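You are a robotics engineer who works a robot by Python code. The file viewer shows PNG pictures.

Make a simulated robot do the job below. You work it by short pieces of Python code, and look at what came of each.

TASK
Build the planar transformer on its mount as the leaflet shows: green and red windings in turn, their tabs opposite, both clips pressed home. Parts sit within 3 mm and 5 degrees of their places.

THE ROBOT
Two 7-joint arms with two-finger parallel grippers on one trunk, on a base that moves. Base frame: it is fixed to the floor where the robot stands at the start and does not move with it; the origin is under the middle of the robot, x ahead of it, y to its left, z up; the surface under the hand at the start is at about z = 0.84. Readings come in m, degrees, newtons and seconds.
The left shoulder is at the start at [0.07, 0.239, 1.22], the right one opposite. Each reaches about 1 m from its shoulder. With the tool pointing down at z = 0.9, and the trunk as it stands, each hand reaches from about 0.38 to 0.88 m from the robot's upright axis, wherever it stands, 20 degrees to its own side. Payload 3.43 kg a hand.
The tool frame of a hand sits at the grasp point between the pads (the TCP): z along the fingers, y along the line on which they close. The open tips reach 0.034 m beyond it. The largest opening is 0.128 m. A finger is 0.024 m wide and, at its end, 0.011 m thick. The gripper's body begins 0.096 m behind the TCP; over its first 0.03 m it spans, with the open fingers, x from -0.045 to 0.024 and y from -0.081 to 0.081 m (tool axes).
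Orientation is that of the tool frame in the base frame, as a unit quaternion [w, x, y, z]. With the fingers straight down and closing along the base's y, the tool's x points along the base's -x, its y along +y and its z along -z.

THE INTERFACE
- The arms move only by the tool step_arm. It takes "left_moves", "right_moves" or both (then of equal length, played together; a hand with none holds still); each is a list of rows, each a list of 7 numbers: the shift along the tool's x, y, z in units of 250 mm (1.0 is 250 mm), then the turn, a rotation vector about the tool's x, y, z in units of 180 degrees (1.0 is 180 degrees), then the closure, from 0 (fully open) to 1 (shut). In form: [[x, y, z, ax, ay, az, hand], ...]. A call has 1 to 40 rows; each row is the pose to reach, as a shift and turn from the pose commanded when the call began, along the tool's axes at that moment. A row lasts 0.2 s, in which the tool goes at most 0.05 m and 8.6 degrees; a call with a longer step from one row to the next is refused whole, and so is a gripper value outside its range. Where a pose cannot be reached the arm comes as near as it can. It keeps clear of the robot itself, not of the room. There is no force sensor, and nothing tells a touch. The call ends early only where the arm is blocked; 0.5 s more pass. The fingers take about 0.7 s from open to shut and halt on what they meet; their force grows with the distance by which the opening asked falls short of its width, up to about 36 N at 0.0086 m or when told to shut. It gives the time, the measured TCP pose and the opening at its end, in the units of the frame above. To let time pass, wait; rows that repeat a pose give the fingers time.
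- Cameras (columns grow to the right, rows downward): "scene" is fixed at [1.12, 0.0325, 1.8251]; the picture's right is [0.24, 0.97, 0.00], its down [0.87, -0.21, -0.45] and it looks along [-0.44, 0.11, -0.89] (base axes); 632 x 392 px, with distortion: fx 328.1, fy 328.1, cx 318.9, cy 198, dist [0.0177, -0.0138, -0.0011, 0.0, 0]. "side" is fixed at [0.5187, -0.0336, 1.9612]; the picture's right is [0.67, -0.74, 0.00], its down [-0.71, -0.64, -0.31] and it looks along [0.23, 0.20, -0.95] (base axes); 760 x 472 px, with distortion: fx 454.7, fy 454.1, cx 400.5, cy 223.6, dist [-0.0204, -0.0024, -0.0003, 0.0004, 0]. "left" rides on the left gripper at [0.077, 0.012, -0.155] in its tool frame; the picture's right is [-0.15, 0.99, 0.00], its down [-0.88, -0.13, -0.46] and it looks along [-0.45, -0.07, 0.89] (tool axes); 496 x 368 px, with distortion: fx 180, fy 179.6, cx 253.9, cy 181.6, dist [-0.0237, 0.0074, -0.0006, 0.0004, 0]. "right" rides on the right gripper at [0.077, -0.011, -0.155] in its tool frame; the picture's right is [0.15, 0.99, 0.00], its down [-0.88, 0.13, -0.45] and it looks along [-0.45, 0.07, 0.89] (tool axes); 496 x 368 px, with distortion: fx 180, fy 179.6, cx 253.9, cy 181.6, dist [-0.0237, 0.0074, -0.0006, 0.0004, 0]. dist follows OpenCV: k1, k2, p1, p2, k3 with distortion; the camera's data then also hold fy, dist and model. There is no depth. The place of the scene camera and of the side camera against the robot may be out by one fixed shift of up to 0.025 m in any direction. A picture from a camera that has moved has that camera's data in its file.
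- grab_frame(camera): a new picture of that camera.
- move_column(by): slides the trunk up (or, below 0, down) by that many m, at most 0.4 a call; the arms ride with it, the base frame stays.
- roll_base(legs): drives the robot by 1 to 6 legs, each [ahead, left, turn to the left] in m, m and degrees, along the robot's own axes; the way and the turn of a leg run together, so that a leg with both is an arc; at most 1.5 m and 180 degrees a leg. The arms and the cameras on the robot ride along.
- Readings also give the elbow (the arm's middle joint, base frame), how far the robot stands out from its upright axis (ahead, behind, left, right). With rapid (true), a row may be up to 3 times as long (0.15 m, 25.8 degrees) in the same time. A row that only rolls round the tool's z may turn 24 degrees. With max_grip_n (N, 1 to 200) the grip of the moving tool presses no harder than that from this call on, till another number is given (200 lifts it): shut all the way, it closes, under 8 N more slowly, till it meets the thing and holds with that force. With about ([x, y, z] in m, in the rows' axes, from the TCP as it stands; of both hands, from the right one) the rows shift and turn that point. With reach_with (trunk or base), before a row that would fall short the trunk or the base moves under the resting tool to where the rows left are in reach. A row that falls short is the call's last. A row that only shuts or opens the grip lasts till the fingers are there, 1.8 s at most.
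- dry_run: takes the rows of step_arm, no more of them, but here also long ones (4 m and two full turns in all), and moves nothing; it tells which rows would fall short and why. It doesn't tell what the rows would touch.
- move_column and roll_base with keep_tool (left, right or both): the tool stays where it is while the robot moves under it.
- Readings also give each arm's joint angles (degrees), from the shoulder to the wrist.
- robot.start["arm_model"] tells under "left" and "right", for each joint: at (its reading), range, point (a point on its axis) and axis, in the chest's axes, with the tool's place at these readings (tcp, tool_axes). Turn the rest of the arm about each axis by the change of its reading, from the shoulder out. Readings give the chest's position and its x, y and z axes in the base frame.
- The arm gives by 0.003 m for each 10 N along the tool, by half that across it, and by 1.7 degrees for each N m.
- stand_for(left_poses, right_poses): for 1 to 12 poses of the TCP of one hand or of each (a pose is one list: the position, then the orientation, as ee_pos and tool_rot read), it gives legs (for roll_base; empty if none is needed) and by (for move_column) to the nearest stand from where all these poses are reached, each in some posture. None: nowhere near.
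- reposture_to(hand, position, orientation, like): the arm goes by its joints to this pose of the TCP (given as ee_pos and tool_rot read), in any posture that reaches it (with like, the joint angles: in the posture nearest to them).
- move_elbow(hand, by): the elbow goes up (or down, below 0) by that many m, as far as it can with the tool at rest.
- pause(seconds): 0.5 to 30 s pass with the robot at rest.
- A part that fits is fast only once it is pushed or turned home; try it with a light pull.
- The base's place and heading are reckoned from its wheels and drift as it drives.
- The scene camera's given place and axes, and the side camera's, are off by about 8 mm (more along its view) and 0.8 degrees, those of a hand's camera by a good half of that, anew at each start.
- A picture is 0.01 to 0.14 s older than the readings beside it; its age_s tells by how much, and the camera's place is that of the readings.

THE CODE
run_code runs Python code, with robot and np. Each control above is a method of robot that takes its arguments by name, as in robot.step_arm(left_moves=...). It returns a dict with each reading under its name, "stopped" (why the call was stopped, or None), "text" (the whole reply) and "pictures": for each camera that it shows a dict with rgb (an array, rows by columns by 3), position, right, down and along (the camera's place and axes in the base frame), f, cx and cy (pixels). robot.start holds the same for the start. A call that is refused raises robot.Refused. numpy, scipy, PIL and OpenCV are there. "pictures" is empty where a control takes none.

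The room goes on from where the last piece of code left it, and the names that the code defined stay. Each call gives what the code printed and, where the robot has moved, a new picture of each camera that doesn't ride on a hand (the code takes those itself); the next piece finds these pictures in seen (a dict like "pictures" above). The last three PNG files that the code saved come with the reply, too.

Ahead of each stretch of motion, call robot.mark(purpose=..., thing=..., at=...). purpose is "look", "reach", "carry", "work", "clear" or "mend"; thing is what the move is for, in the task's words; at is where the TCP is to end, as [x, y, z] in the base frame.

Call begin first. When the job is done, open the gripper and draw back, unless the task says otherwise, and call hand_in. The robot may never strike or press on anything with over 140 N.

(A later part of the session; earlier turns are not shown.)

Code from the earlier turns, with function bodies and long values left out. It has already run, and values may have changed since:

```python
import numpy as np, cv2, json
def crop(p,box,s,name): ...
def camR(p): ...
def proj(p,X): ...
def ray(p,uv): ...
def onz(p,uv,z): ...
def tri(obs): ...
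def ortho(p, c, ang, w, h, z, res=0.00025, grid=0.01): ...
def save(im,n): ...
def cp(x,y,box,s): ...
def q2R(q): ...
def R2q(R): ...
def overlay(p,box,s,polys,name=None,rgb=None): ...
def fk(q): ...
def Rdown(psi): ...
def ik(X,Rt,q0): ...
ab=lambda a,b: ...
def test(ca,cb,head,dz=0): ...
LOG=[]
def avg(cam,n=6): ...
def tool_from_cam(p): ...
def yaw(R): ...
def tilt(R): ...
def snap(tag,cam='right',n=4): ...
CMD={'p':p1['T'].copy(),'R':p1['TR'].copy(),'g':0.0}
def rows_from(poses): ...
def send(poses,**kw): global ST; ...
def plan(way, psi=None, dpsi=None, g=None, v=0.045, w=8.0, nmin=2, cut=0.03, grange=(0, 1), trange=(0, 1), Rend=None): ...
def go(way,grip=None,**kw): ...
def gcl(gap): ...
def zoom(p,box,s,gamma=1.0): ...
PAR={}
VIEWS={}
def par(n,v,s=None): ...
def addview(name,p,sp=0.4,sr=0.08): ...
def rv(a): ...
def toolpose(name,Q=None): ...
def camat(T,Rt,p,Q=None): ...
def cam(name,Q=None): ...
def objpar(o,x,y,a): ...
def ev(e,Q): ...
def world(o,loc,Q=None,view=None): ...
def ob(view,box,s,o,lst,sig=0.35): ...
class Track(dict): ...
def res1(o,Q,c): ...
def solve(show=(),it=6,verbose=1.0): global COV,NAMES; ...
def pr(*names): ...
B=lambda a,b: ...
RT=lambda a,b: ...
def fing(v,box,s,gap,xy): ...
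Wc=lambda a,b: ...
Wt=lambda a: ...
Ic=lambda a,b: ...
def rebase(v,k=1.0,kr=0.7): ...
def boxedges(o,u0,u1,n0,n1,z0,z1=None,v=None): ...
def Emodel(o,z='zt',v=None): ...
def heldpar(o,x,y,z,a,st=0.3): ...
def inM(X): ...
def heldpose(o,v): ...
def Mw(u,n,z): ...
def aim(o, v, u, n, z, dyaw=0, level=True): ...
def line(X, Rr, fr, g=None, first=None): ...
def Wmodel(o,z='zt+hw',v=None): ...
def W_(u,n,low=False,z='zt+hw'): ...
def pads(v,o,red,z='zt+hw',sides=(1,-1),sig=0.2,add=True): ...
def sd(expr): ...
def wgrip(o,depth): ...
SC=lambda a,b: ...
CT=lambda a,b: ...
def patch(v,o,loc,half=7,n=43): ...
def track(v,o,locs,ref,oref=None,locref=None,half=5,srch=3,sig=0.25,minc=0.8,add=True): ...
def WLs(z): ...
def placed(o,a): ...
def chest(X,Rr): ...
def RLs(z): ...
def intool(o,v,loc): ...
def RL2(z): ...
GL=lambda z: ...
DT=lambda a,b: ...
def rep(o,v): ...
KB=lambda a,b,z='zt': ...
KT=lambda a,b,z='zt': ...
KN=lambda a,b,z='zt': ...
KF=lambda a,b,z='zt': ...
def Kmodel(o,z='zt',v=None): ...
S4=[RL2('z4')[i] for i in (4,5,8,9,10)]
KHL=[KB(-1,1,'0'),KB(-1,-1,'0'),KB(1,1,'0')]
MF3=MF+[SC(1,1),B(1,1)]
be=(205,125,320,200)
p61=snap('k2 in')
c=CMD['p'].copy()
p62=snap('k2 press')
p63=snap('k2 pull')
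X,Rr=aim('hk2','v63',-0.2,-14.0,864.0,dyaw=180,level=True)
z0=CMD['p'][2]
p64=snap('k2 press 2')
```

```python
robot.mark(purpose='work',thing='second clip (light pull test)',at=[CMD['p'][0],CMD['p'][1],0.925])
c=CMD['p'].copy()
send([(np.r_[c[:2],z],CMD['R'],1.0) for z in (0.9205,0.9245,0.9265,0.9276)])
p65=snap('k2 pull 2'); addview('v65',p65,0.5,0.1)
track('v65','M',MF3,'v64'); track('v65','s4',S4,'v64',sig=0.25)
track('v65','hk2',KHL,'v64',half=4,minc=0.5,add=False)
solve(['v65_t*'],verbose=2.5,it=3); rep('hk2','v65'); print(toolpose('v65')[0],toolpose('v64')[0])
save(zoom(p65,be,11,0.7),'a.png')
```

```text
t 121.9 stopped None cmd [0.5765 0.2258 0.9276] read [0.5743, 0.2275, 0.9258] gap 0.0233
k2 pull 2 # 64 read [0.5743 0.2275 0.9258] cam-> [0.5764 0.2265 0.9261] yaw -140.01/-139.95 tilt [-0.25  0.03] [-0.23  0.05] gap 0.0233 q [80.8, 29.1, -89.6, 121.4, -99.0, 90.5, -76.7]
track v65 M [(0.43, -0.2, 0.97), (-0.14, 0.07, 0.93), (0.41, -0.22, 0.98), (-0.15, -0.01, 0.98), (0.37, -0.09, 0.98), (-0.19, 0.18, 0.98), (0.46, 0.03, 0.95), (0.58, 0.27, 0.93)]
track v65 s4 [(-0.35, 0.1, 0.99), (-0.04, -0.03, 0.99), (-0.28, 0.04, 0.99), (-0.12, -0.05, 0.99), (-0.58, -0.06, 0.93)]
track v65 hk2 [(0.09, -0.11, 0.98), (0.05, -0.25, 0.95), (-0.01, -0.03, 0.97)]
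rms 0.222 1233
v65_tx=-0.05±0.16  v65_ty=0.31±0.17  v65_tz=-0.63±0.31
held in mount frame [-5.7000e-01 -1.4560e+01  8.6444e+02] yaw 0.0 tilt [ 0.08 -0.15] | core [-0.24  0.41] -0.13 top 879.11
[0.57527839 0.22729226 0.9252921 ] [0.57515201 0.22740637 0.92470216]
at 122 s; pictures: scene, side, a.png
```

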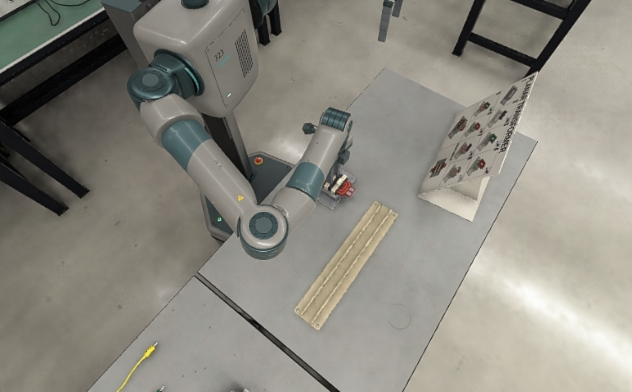

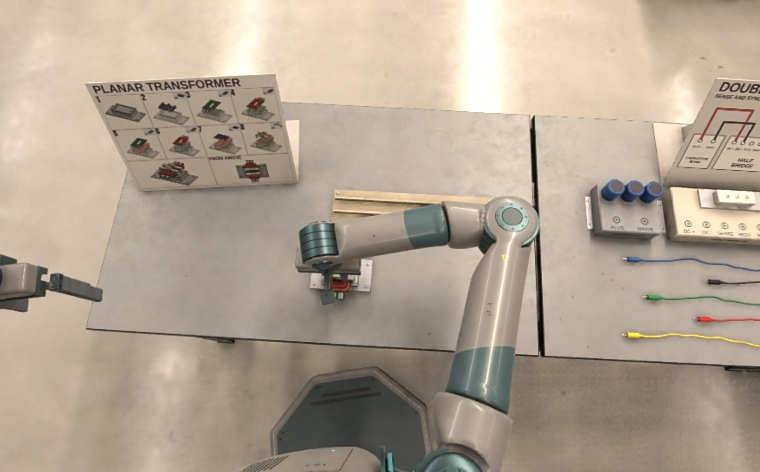

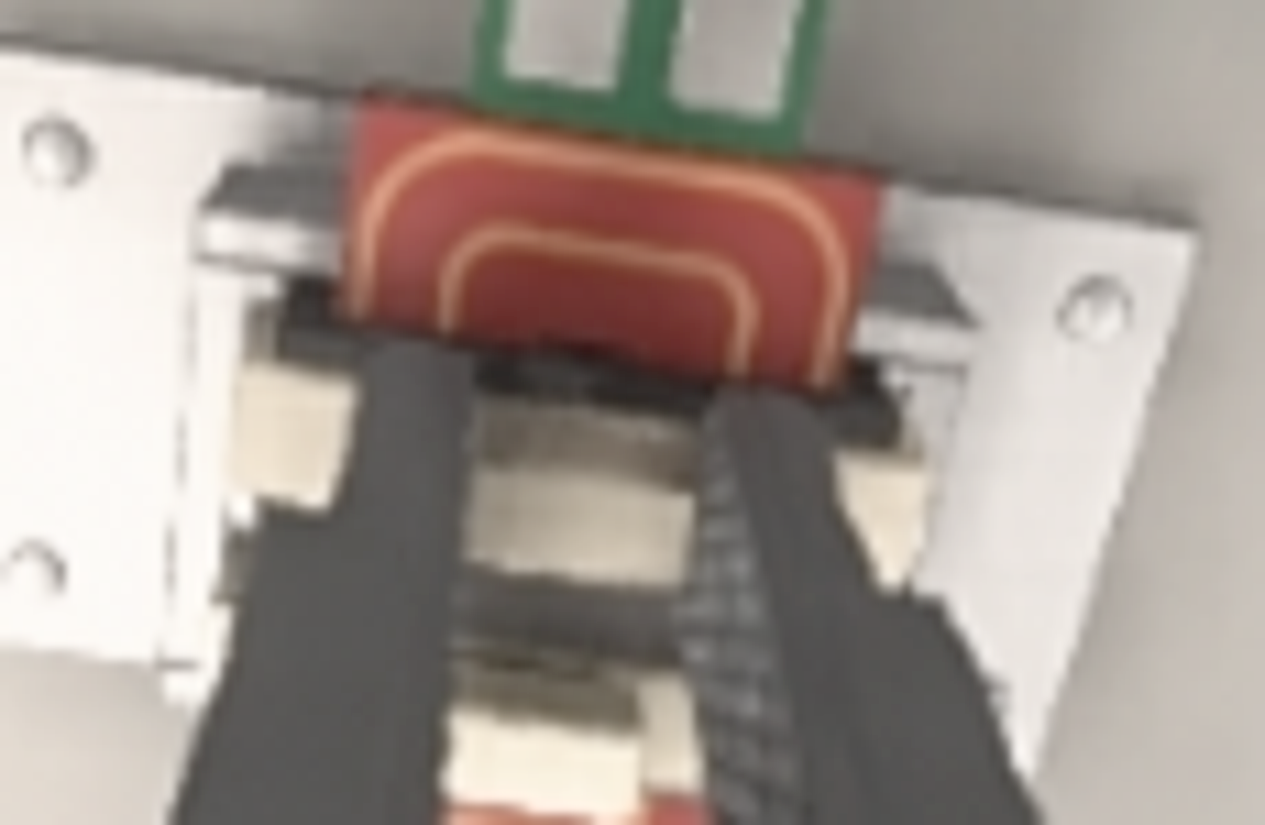

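```python
robot.mark(purpose='clear',thing='second clip',at=[CMD['p'][0],CMD['p'][1],0.96])
send([(CMD['p'],CMD['R'],gcl(0.04))])
p66=snap('k2 released'); addview('v66',p66,0.5,0.1)
track('v66','M',MF3,'v65'); track('v66','s4',S4,'v65',sig=0.25)
solve(['v66_t*'],verbose=2.5,it=3); print(toolpose('v66')[0],toolpose('v65')[0],toolpose('v64')[0])
save(zoom(p66,(205,125,320,215),12,0.7),'a.png')
```

```text
t 122.5 stopped None cmd [0.5765 0.2258 0.9276] read [0.5743, 0.227, 0.9266] gap 0.04
k2 released # 65 read [0.5743 0.227  0.9266] cam-> [0.5755 0.2282 0.9258] yaw -140.12/-139.93 tilt [-0.15  0.07] [-0.22  0.13] gap 0.04 q [80.9, 29.1, -89.5, 121.4, -99.0, 90.5, -76.7]
track v66 M [(-0.28, 0.16, 0.98), (-0.14, 0.24, 0.86), (-0.25, 0.16, 0.99), (-0.27, 0.33, 0.97), (-0.18, 0.22, 0.98), (-0.04, 0.27, 0.94), (-0.2, 0.19, 0.95), (-0.15, 0.13, 0.94)]
track v66 s4 [(0.2, -0.19, 0.97), (0.2, -0.29, 0.97), (0.27, -0.23, 0.97), (0.23, -0.23, 0.99), (0.96, -0.17, 0.88)]
rms 0.222 1246
v66_tx=-0.02±0.16  v66_ty=-0.34±0.17  v66_tz=0.11±0.32
[0.5749004  0.2272456  0.92632086] [0.57527598 0.22730607 0.92529062] [0.57514959 0.2274202  0.92470062]
at 123 s; pictures: scene, side, a.png
```

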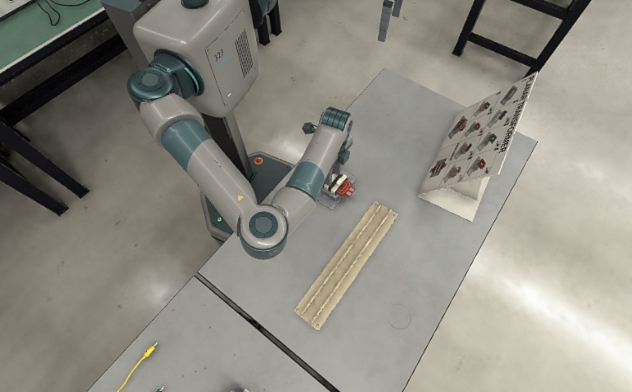

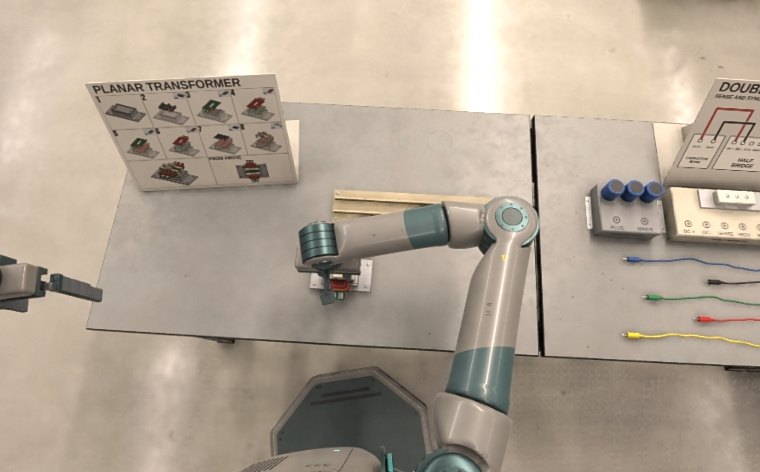

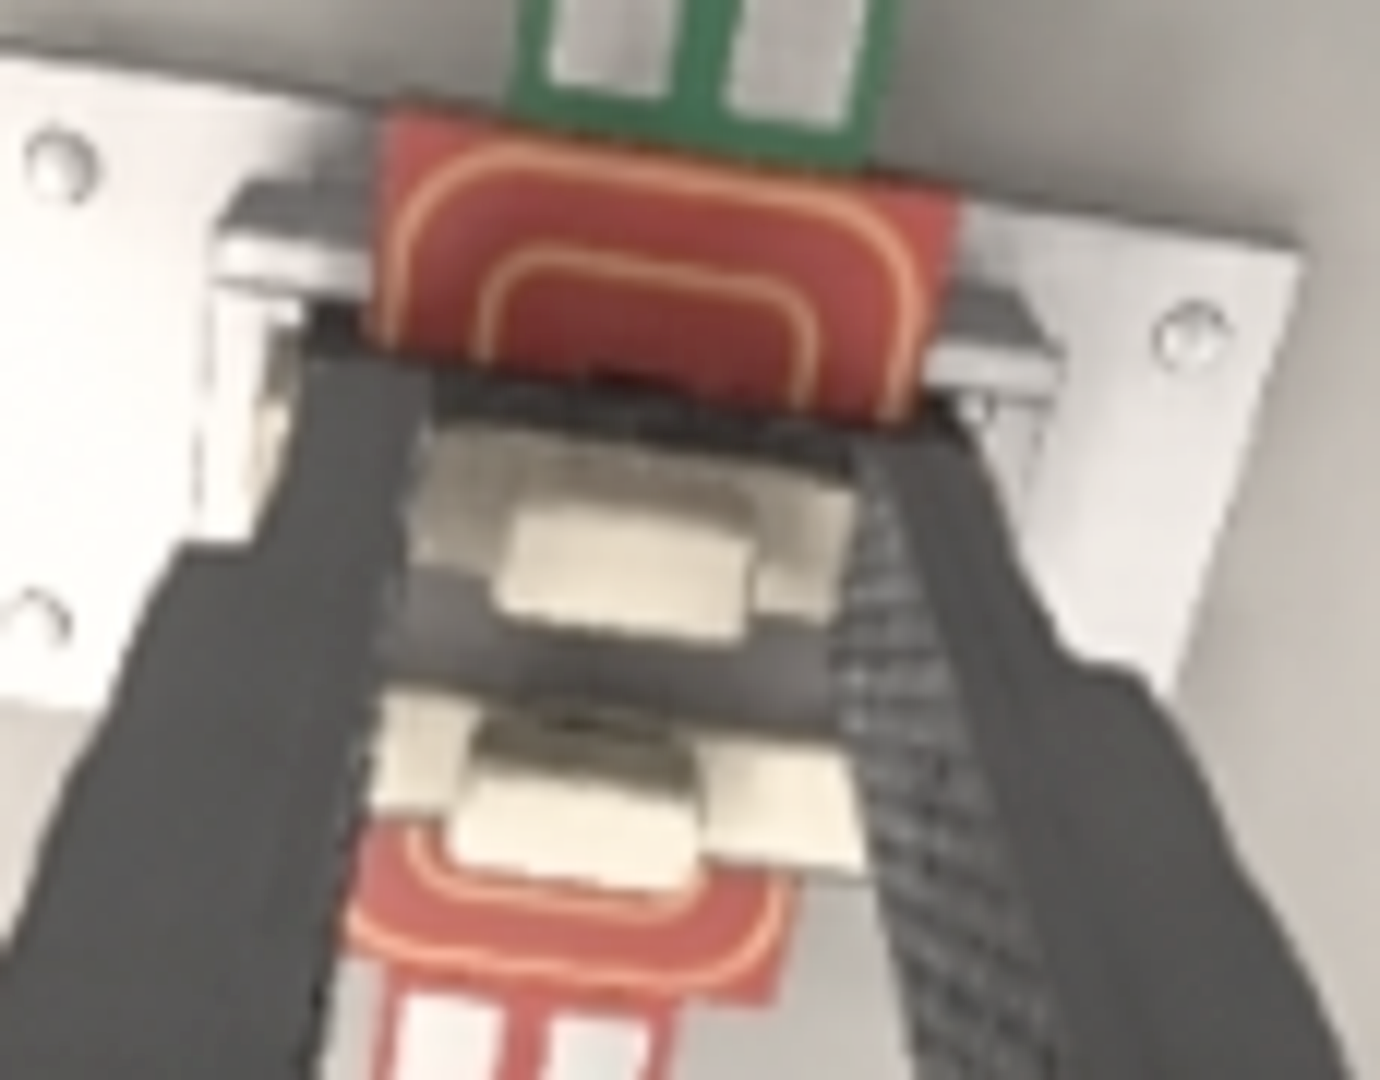

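```python
print(CMD)
import inspect
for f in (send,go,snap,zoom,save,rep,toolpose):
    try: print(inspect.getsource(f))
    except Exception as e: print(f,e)
p67=snap('v67')
print(type(p67), p67.keys() if hasattr(p67,'keys') else None)
from PIL import Image
im=Image.fromarray(p67['rgb']).resize((992,736),Image.LANCZOS); im.save('a.png')
```

```text
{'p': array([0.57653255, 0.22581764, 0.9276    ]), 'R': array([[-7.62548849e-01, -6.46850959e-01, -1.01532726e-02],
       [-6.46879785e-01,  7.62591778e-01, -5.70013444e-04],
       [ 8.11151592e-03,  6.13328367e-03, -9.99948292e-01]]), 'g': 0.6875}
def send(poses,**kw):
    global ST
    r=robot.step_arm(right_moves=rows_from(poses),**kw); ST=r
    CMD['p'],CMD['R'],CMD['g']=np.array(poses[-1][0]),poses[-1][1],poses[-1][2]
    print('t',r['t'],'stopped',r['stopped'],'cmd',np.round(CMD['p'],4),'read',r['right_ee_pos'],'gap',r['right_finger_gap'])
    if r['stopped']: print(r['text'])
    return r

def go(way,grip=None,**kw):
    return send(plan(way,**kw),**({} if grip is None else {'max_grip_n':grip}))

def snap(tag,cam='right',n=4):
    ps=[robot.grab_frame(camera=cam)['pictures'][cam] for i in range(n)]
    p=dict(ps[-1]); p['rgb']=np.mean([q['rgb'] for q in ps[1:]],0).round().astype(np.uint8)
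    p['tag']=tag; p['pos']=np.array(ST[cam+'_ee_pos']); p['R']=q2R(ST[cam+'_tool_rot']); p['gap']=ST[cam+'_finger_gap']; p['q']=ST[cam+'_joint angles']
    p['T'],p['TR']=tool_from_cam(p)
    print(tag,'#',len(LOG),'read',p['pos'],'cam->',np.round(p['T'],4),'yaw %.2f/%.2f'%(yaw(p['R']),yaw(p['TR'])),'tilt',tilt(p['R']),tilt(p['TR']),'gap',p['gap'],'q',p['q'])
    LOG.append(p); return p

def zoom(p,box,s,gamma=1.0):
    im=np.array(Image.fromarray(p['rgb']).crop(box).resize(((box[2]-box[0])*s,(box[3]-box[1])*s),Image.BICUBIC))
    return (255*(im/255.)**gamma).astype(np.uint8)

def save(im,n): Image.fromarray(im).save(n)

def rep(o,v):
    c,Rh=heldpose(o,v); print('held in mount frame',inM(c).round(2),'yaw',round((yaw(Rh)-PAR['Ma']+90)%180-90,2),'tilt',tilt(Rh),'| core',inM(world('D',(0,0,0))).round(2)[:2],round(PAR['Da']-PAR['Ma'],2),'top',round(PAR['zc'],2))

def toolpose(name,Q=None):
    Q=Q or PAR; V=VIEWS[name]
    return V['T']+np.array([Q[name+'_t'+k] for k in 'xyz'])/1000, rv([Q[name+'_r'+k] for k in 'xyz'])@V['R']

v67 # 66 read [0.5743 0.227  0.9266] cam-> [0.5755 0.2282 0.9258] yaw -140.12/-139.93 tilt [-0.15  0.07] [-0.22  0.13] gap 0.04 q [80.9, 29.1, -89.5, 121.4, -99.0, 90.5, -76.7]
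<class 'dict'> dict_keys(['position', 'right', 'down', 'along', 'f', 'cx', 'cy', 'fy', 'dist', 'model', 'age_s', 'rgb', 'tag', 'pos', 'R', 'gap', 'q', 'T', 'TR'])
at 123 s; pictures: a.png
```

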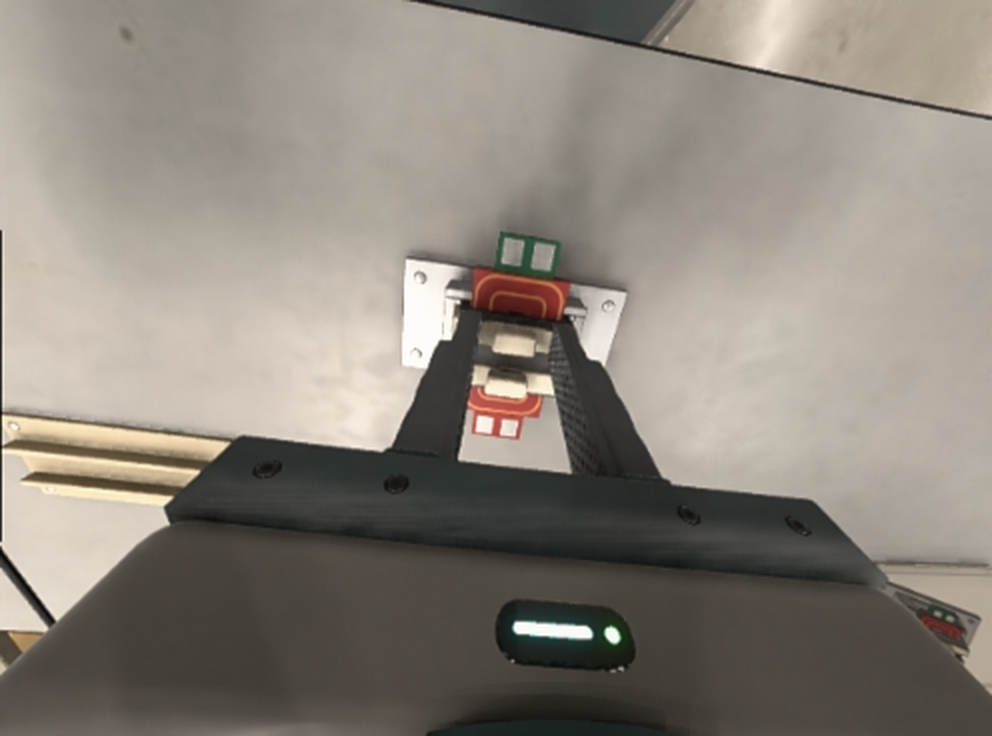

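```python
for p in LOG[48:]:
    n=p['tag']
    s=''
    if n in VIEWS:
        try:
            T,R=toolpose(n); s='solved '+str(inM(T).round(2))+' tilt '+str(tilt(R))
        except Exception as e: s=str(e)
    print(n,'read',p['pos'],'cam',np.round(p['T'],4),'gap',p['gap'],s)
print([k for k in PAR if k.startswith('hk')],{k:round(PAR[k],2) for k in PAR if k.startswith('hk')})
ims=[zoom(p,(205,105,305,225),4) for p in LOG[-8:]]
save(np.vstack([np.hstack(ims[:4]),np.hstack(ims[4:])]),'a.png')
print([p['tag'] for p in LOG[-8:]])
```

```text
k1 at top read [0.5975 0.2442 0.9466] cam [0.5978 0.2449 0.9472] gap 0.023 
k1 at rim read [0.5961 0.2446 0.9293] cam [0.5962 0.2455 0.9299] gap 0.023 
k1 in read [0.5974 0.245  0.9259] cam [0.5972 0.2444 0.9248] gap 0.023 
k1 press read [0.5975 0.245  0.926 ] cam [0.5972 0.2443 0.9248] gap 0.023 
k1 pull read [0.5977 0.2447 0.9264] cam [0.5975 0.2441 0.9252] gap 0.023 
k1 released read [0.5986 0.2457 0.928 ] cam [0.5992 0.2447 0.9286] gap 0.0401 
above k2 read [1.0925 0.1515 0.9209] cam [1.0923 0.1516 0.921 ] gap 0.0442 
at k2 read [1.0897 0.1516 0.9   ] cam [1.0923 0.1533 0.8995] gap 0.0442 
k2 gripped read [1.0893 0.1521 0.9   ] cam [1.0897 0.1525 0.8984] gap 0.0233 
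k2 above read [0.5741 0.2276 0.9522] cam [0.5732 0.2289 0.9495] gap 0.0233 
k2 at top read [0.5756 0.2285 0.9491] cam [0.5759 0.229  0.9475] gap 0.0233 
k2 at rim read [0.5766 0.2281 0.9305] cam [0.5767 0.2283 0.9298] gap 0.0233 
k2 in read [0.5752 0.2275 0.9251] cam [0.5752 0.2275 0.9244] gap 0.0233 
k2 press read [0.5752 0.2275 0.9251] cam [0.5752 0.2275 0.9244] gap 0.0233 
k2 pull read [0.5764 0.2275 0.9304] cam [0.5751 0.2281 0.9299] gap 0.0233 
k2 press 2 read [0.5742 0.2275 0.9254] cam [0.5752 0.2269 0.9245] gap 0.0233 
k2 pull 2 read [0.5743 0.2275 0.9258] cam [0.5764 0.2265 0.9261] gap 0.0233 
k2 released read [0.5743 0.227  0.9266] cam [0.5755 0.2282 0.9258] gap 0.04 
v67 read [0.5743 0.227  0.9266] cam [0.5755 0.2282 0.9258] gap 0.04 
['hk1x', 'hk1y', 'hk1z', 'hk1a', 'hk1tx', 'hk1ty', 'hk2x', 'hk2y', 'hk2z', 'hk2a', 'hk2tx', 'hk2ty'] {'hk1x': np.float64(-1.04), 'hk1y': np.float64(0.04), 'hk1z': np.float64(-60.52), 'hk1a': np.float64(-90.29), 'hk1tx': np.float64(0.38), 'hk1ty': np.float64(-0.06), 'hk2x': np.float64(-0.82), 'hk2y': np.float64(-0.13), 'hk2z': np.float64(-60.85), 'hk2a': np.float64(-90.28), 'hk2tx': np.float64(0.01), 'hk2ty': np.float64(0.17)}
['k2 at rim', 'k2 in', 'k2 press', 'k2 pull', 'k2 press 2', 'k2 pull 2', 'k2 released', 'v67']
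at 123 s; pictures: a.png
```

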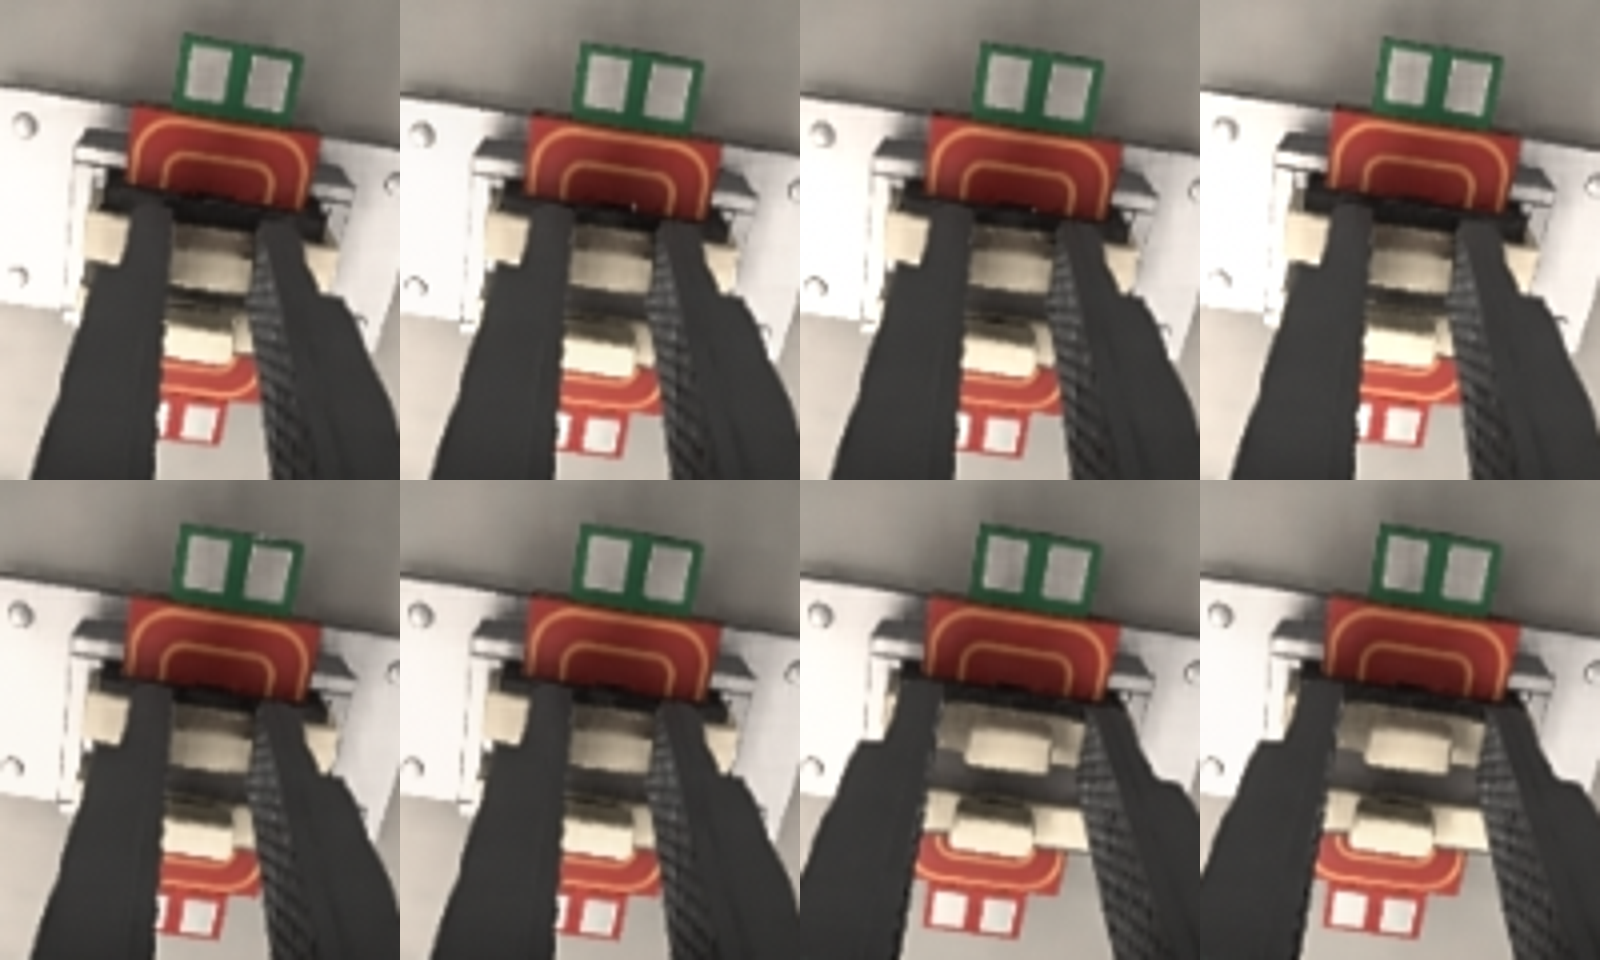

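```python
robot.mark(purpose='work',thing='second clip',at=[0.575,0.227,0.929])
P0=CMD['p'].copy(); R0=CMD['R'].copy()
r=send([(P0,R0,1.0)],max_grip_n=25)
p68=snap('k2 regrip')
P1=P0+np.array([0,0,0.0026])
r=send([(P1,R0,1.0)]*2)
p69=snap('k2 pull 3')
import cv2
def shift(a,b,box):
    A=cv2.cvtColor(a['rgb'],cv2.COLOR_RGB2GRAY).astype(np.float32); B=cv2.cvtColor(b['rgb'],cv2.COLOR_RGB2GRAY).astype(np.float32)
    x0,y0,x1,y1=box
    W=np.array([[1,0,x0],[0,1,y0]],np.float32)
    cc,W=cv2.findTransformECC(A[y0:y1,x0:x1],B,W,cv2.MOTION_TRANSLATION,(3,100,1e-6),None,1)
    return np.round([W[0,2]-x0,W[1,2]-y0],2)
boxes={'tab':(244,111,286,140),'mountL':(198,124,222,150),'mountR':(296,140,318,160),'knob2':(249,162,266,180),'redtab':(244,205,262,222)}
L={p['tag']:p for p in LOG}
for a,b in [('k1 press','k1 pull'),('k1 pull','k1 released'),('k2 press','k2 pull'),('k2 press 2','k2 pull 2'),('k2 pull 2','k2 released'),('v67','k2 regrip'),('k2 regrip','k2 pull 3')]:
    out={}
    for k,bx in boxes.items():
        try: out[k]=shift(L[a],L[b],bx).tolist()
        except Exception as e: out[k]=None
    print(a,'->',b,out)
save(np.hstack([zoom(p,(205,105,305,225),5) for p in (p67,p68,p69)]),'a.png')
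```

```text
t 123.5 stopped None cmd [0.5765 0.2258 0.9276] read [0.5739, 0.2265, 0.9268] gap 0.0228
k2 regrip # 67 read [0.5739 0.2265 0.9268] cam-> [0.5738 0.2274 0.9255] yaw -140.01/-139.98 tilt [-0.18 -0.19] [-0.15 -0.21] gap 0.0228 q [80.9, 29.0, -89.5, 121.3, -98.8, 90.6, -76.6]
t 124.2 stopped None cmd [0.5765 0.2258 0.9302] read [0.573, 0.2282, 0.93] gap 0.0228
k2 pull 3 # 68 read [0.573  0.2282 0.93  ] cam-> [0.5749 0.2276 0.929 ] yaw -140.01/-139.90 tilt [ 0.01 -0.36] [-0.09 -0.35] gap 0.0228 q [81.1, 28.8, -89.4, 121.3, -98.4, 90.9, -76.5]
k1 press -> k1 pull {'tab': [0.23000000417232513, -0.029999999329447746], 'mountL': [0.09000000357627869, 5.670000076293945], 'mountR': [0.12999999523162842, -0.18000000715255737], 'knob2': [0.029999999329447746, 0.009999999776482582], 'redtab': [0.0, -0.11999999731779099]}
k1 pull -> k1 released {'tab': [0.5400000214576721, -1.6399999856948853], 'mountL': [0.6200000047683716, -4.650000095367432], 'mountR': [-0.03999999910593033, -0.05000000074505806], 'knob2': [-2.190000057220459, -2.759999990463257], 'redtab': [-11.40999984741211, -3.390000104904175]}
k2 press -> k2 pull {'tab': [0.07000000029802322, -1.3799999952316284], 'mountL': [0.8500000238418579, -1.3300000429153442], 'mountR': [-0.6600000262260437, -1.399999976158142], 'knob2': [-0.14000000059604645, 0.019999999552965164], 'redtab': [0.1899999976158142, -2.4000000953674316]}
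k2 press 2 -> k2 pull 2 {'tab': [0.019999999552965164, -0.03999999910593033], 'mountL': [0.03999999910593033, 0.14000000059604645], 'mountR': [-0.18000000715255737, 0.009999999776482582], 'knob2': [0.05000000074505806, 0.05999999865889549], 'redtab': [0.10000000149011612, 0.05999999865889549]}
k2 pull 2 -> k2 released {'tab': [-0.4099999964237213, -0.009999999776482582], 'mountL': [-0.05999999865889549, 0.03999999910593033], 'mountR': [-0.4000000059604645, -0.07999999821186066], 'knob2': [-3.490000009536743, -0.5199999809265137], 'redtab': [-0.2199999988079071, -0.3400000035762787]}
v67 -> k2 regrip {'tab': [0.05000000074505806, 0.6200000047683716], 'mountL': [0.3400000035762787, 0.5699999928474426], 'mountR': [-0.05999999865889549, 0.5699999928474426], 'knob2': [1.1699999570846558, 0.7200000286102295], 'redtab': [0.2800000011920929, 0.38999998569488525]}
k2 regrip -> k2 pull 3 {'tab': [-0.07000000029802322, -0.3799999952316284], 'mountL': [0.38999998569488525, -0.33000001311302185], 'mountR': [-0.33000001311302185, -0.36000001430511475], 'knob2': [0.2800000011920929, 0.14000000059604645], 'redtab': [0.05000000074505806, -0.8199999928474426]}
at 124 s; pictures: scene, side, a.png
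```

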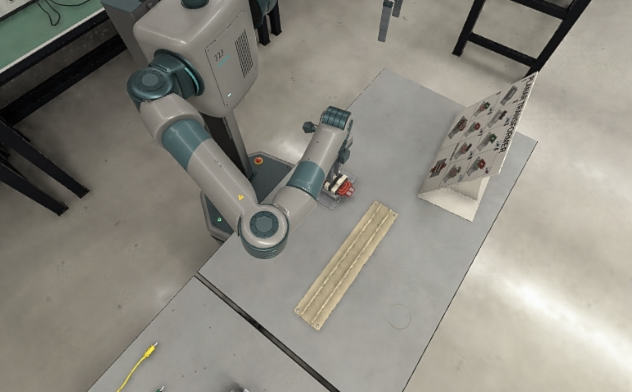

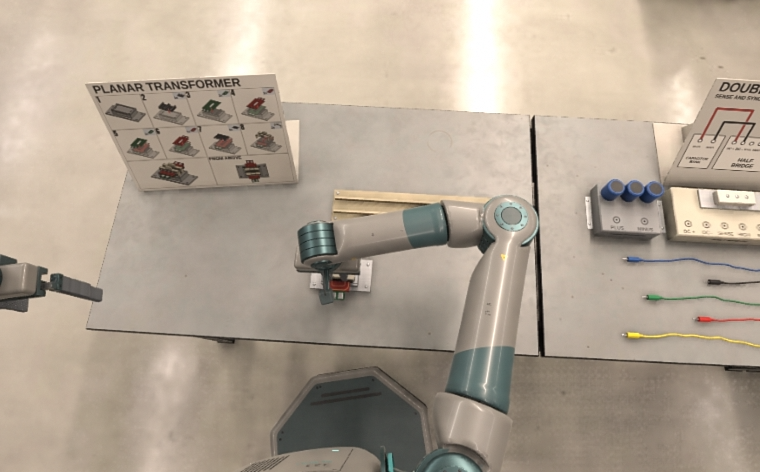

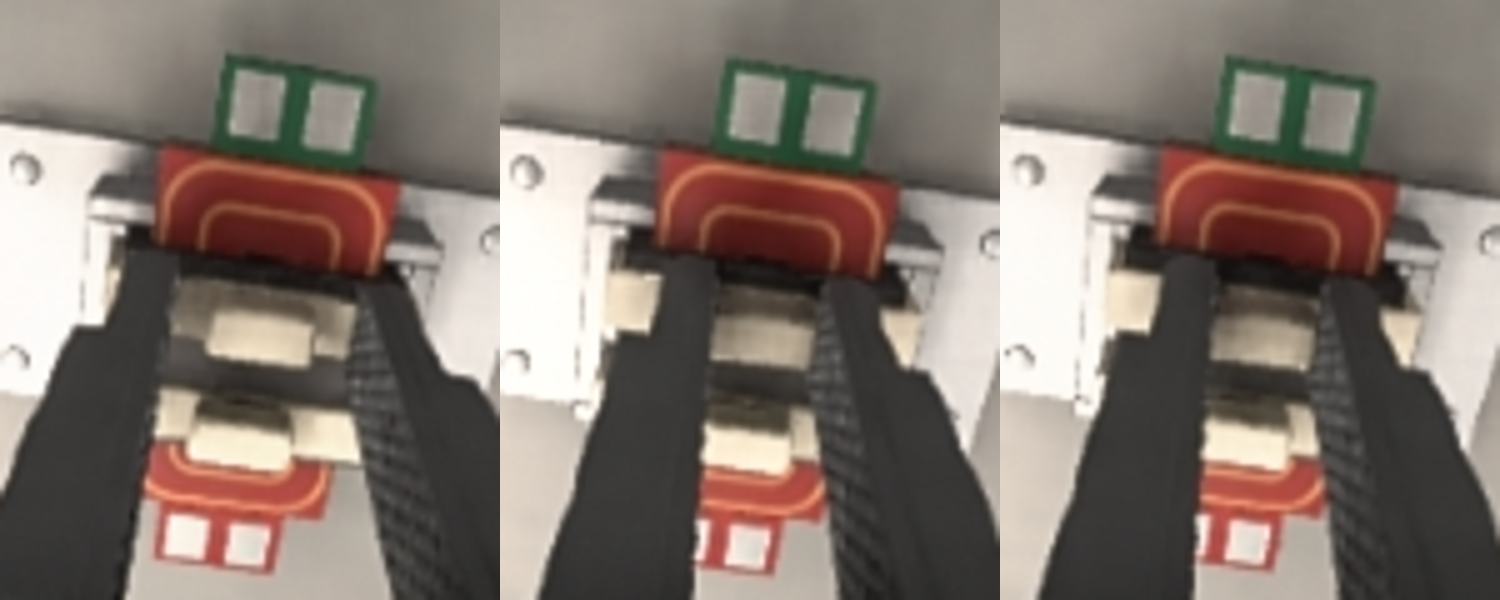

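```python
print([(i,p['tag']) for i,p in enumerate(LOG)])
print(list(VIEWS))
print(MF3,S4)
sd=snap('side','side') if False else None
ps=[robot.grab_frame(camera='side')['pictures']['side'] for i in range(6)]
SD=dict(ps[-1]); SD['rgb']=np.mean([q['rgb'] for q in ps],0).round().astype(np.uint8)
ps=[robot.grab_frame(camera='scene')['pictures']['scene'] for i in range(6)]
SCN=dict(ps[-1]); SCN['rgb']=np.mean([q['rgb'] for q in ps],0).round().astype(np.uint8)
save(zoom(SD,(80,65,310,200),6),'a.png')
save(zoom(SCN,(310,160,365,215),14),'b.png')
```

```text
[(0, 'stand'), (1, 'past mount'), (2, 'above E'), (3, 'at E'), (4, 'E gripped'), (5, 'E above M'), (6, 'E at rim'), (7, 'E in'), (8, 'E released'), (9, 'above g1'), (10, 'at g1'), (11, 'g1 gripped'), (12, 'g1 above'), (13, 'g1 at top'), (14, 'g1 down'), (15, 'g1 released'), (16, 'above r2'), (17, 'at r2'), (18, 'r2 gripped'), (19, 'r2 above'), (20, 'r2 at top'), (21, 'r2 down'), (22, 'r2 released'), (23, 'above s2'), (24, 'above g2'), (25, 'at g2'), (26, 'g2 gripped'), (27, 'g2 above'), (28, 'g2 at top'), (29, 'g2 down'), (30, 'g2 released'), (31, 'above r1'), (32, 'at r1'), (33, 'r1 gripped'), (34, 'r1 above'), (35, 'r1 at top'), (36, 'r1 down'), (37, 'above s4'), (38, 'above I'), (39, 'at I'), (40, 'I gripped'), (41, 'I above'), (42, 'I down'), (43, 'I released'), (44, 'above k1'), (45, 'at k1'), (46, 'k1 gripped'), (47, 'k1 above'), (48, 'k1 at top'), (49, 'k1 at rim'), (50, 'k1 in'), (51, 'k1 press'), (52, 'k1 pull'), (53, 'k1 released'), (54, 'above k2'), (55, 'at k2'), (56, 'k2 gripped'), (57, 'k2 above'), (58, 'k2 at top'), (59, 'k2 at rim'), (60, 'k2 in'), (61, 'k2 press'), (62, 'k2 pull'), (63, 'k2 press 2'), (64, 'k2 pull 2'), (65, 'k2 released'), (66, 'v67'), (67, 'k2 regrip'), (68, 'k2 pull 3')]
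['v1', 'v2', 'v3', 'v4', 'v5', 'v6', 'v7', 'v8', 'v9', 'v10', 'v11', 'v12', 'v13', 'v14', 'v15', 'v16', 'v17', 'v18', 'v19', 'v20', 'v21', 'v22', 'v23', 'v24', 'v25', 'v26', 'v27', 'v28', 'v29', 'v30', 'v31', 'v32', 'v33', 'v34', 'v35', 'v36', 'v37', 'v38', 'v39', 'v40', 'v41', 'v42', 'v43', 'v44', 'v45', 'v46', 'v47', 'v48', 'v49', 'v50', 'v51', 'v52', 'v53', 'v54', 'v55', 'v56', 'v57', 'v58', 'v59', 'v60', 'v61', 'v62', 'v63', 'v64', 'v65', 'v66']
['(1*Su,-1*Sn,zt+hb+Sh)', '(-1*Su,-1*Sn,zt+hb+Sh)', '(1*Lb,-1*Wb,zt+hb)', '(-1*Lb,-1*Wb,zt+hb)', '(1*Lp,-1*Wp,zt+hr)', '(-1*Lp,-1*Wp,zt+hr)', '(1*Su,1*Sn,zt+hb+Sh)', '(1*Lb,1*Wb,zt+hb)'] ['(-21,41,z4)', '(21,41,z4)', '(-12,33,z4)', '(12,33,z4)', '(-WW,WL,z4)']
at 124 s; pictures: a.png, b.png
```

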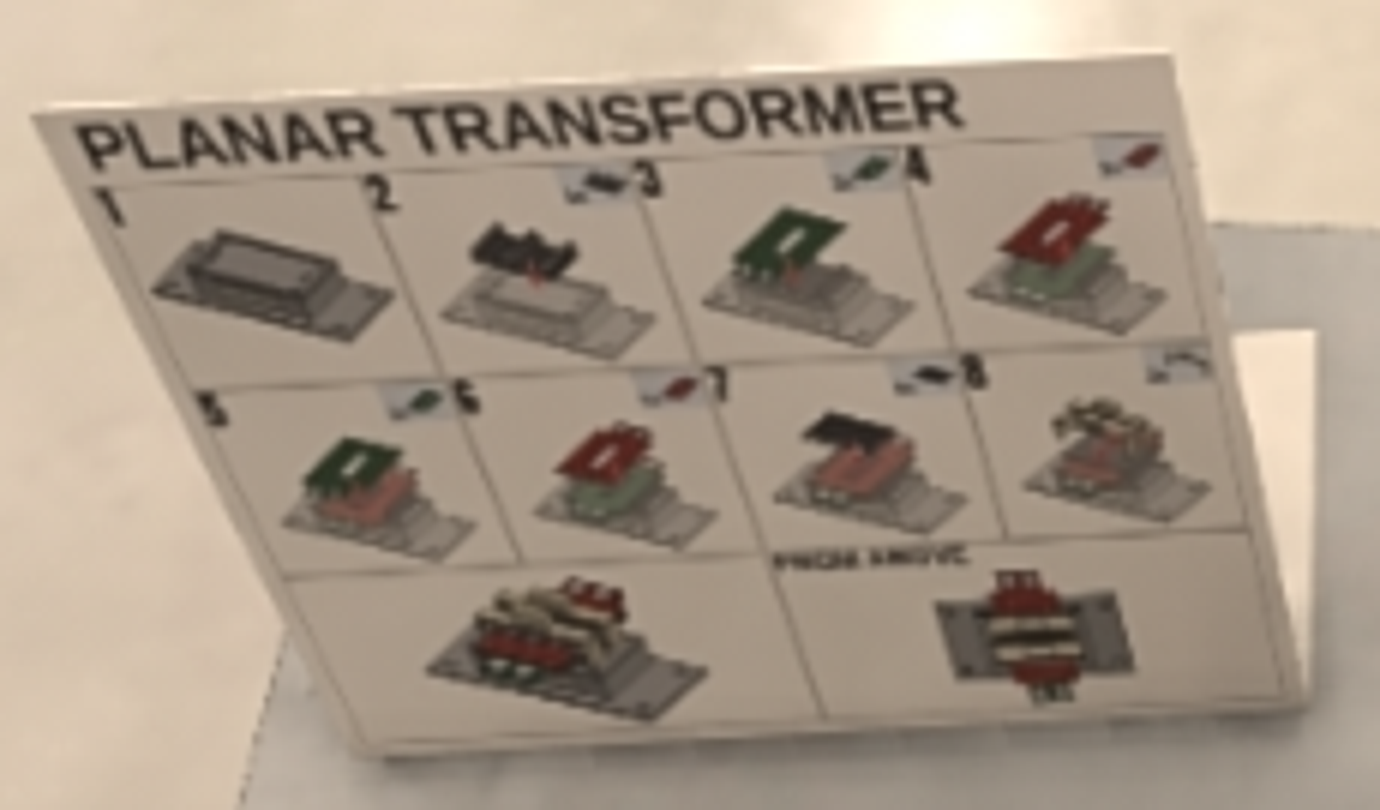

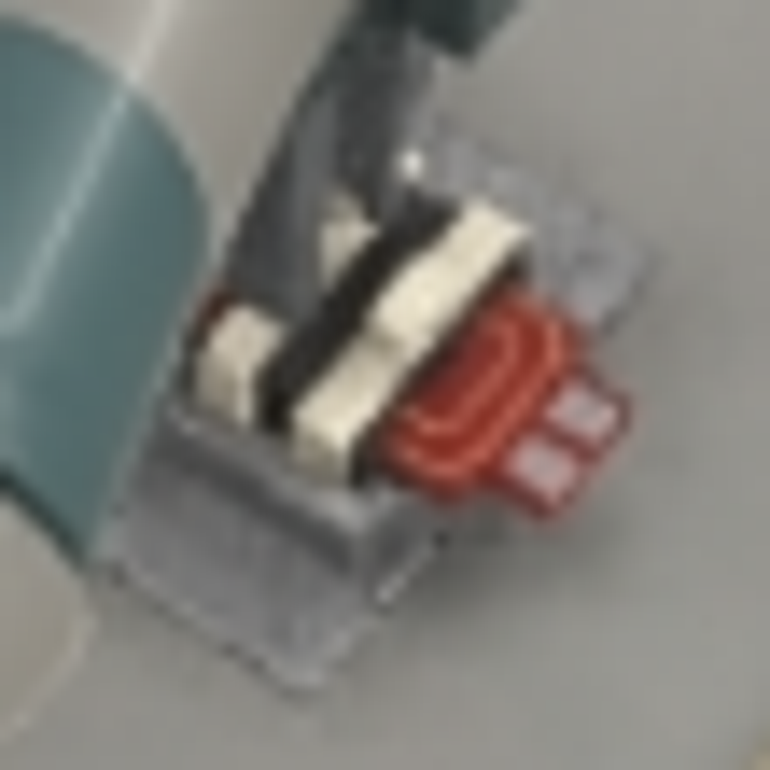

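```python
def center(p,X): 
    return proj(p,np.array([X]))[0]
def crop(p,X,w,h,s,gamma=1.0):
    u,v=center(p,X); b=(int(u-w),int(v-h),int(u+w),int(v+h)); return zoom(p,b,s,gamma)
X=Mw(0,0,867)
ims=[crop(LOG[i],X,60,45,6,1.6) for i in (1,5,8,43)]
save(np.vstack([np.hstack(ims[:2]),np.hstack(ims[2:])]),'a.png')
Xk1=world('k1',(0,0,PAR['zt']+18)); Xk2=world('k2',(0,0,PAR['zt']+18))
ims=[crop(LOG[44],Xk1,60,45,6),crop(LOG[45],Xk1,60,45,6),crop(LOG[54],Xk2,60,45,6),crop(LOG[55],Xk2,60,45,6)]
save(np.vstack([np.hstack(ims[:2]),np.hstack(ims[2:])]),'b.png')
ims=[crop(LOG[i],X,60,45,6,1.3) for i in (47,53,57,58)]
save(np.vstack([np.hstack(ims[:2]),np.hstack(ims[2:])]),'c.png')
```

```text
at 124 s; pictures: a.png, b.png, c.png
```

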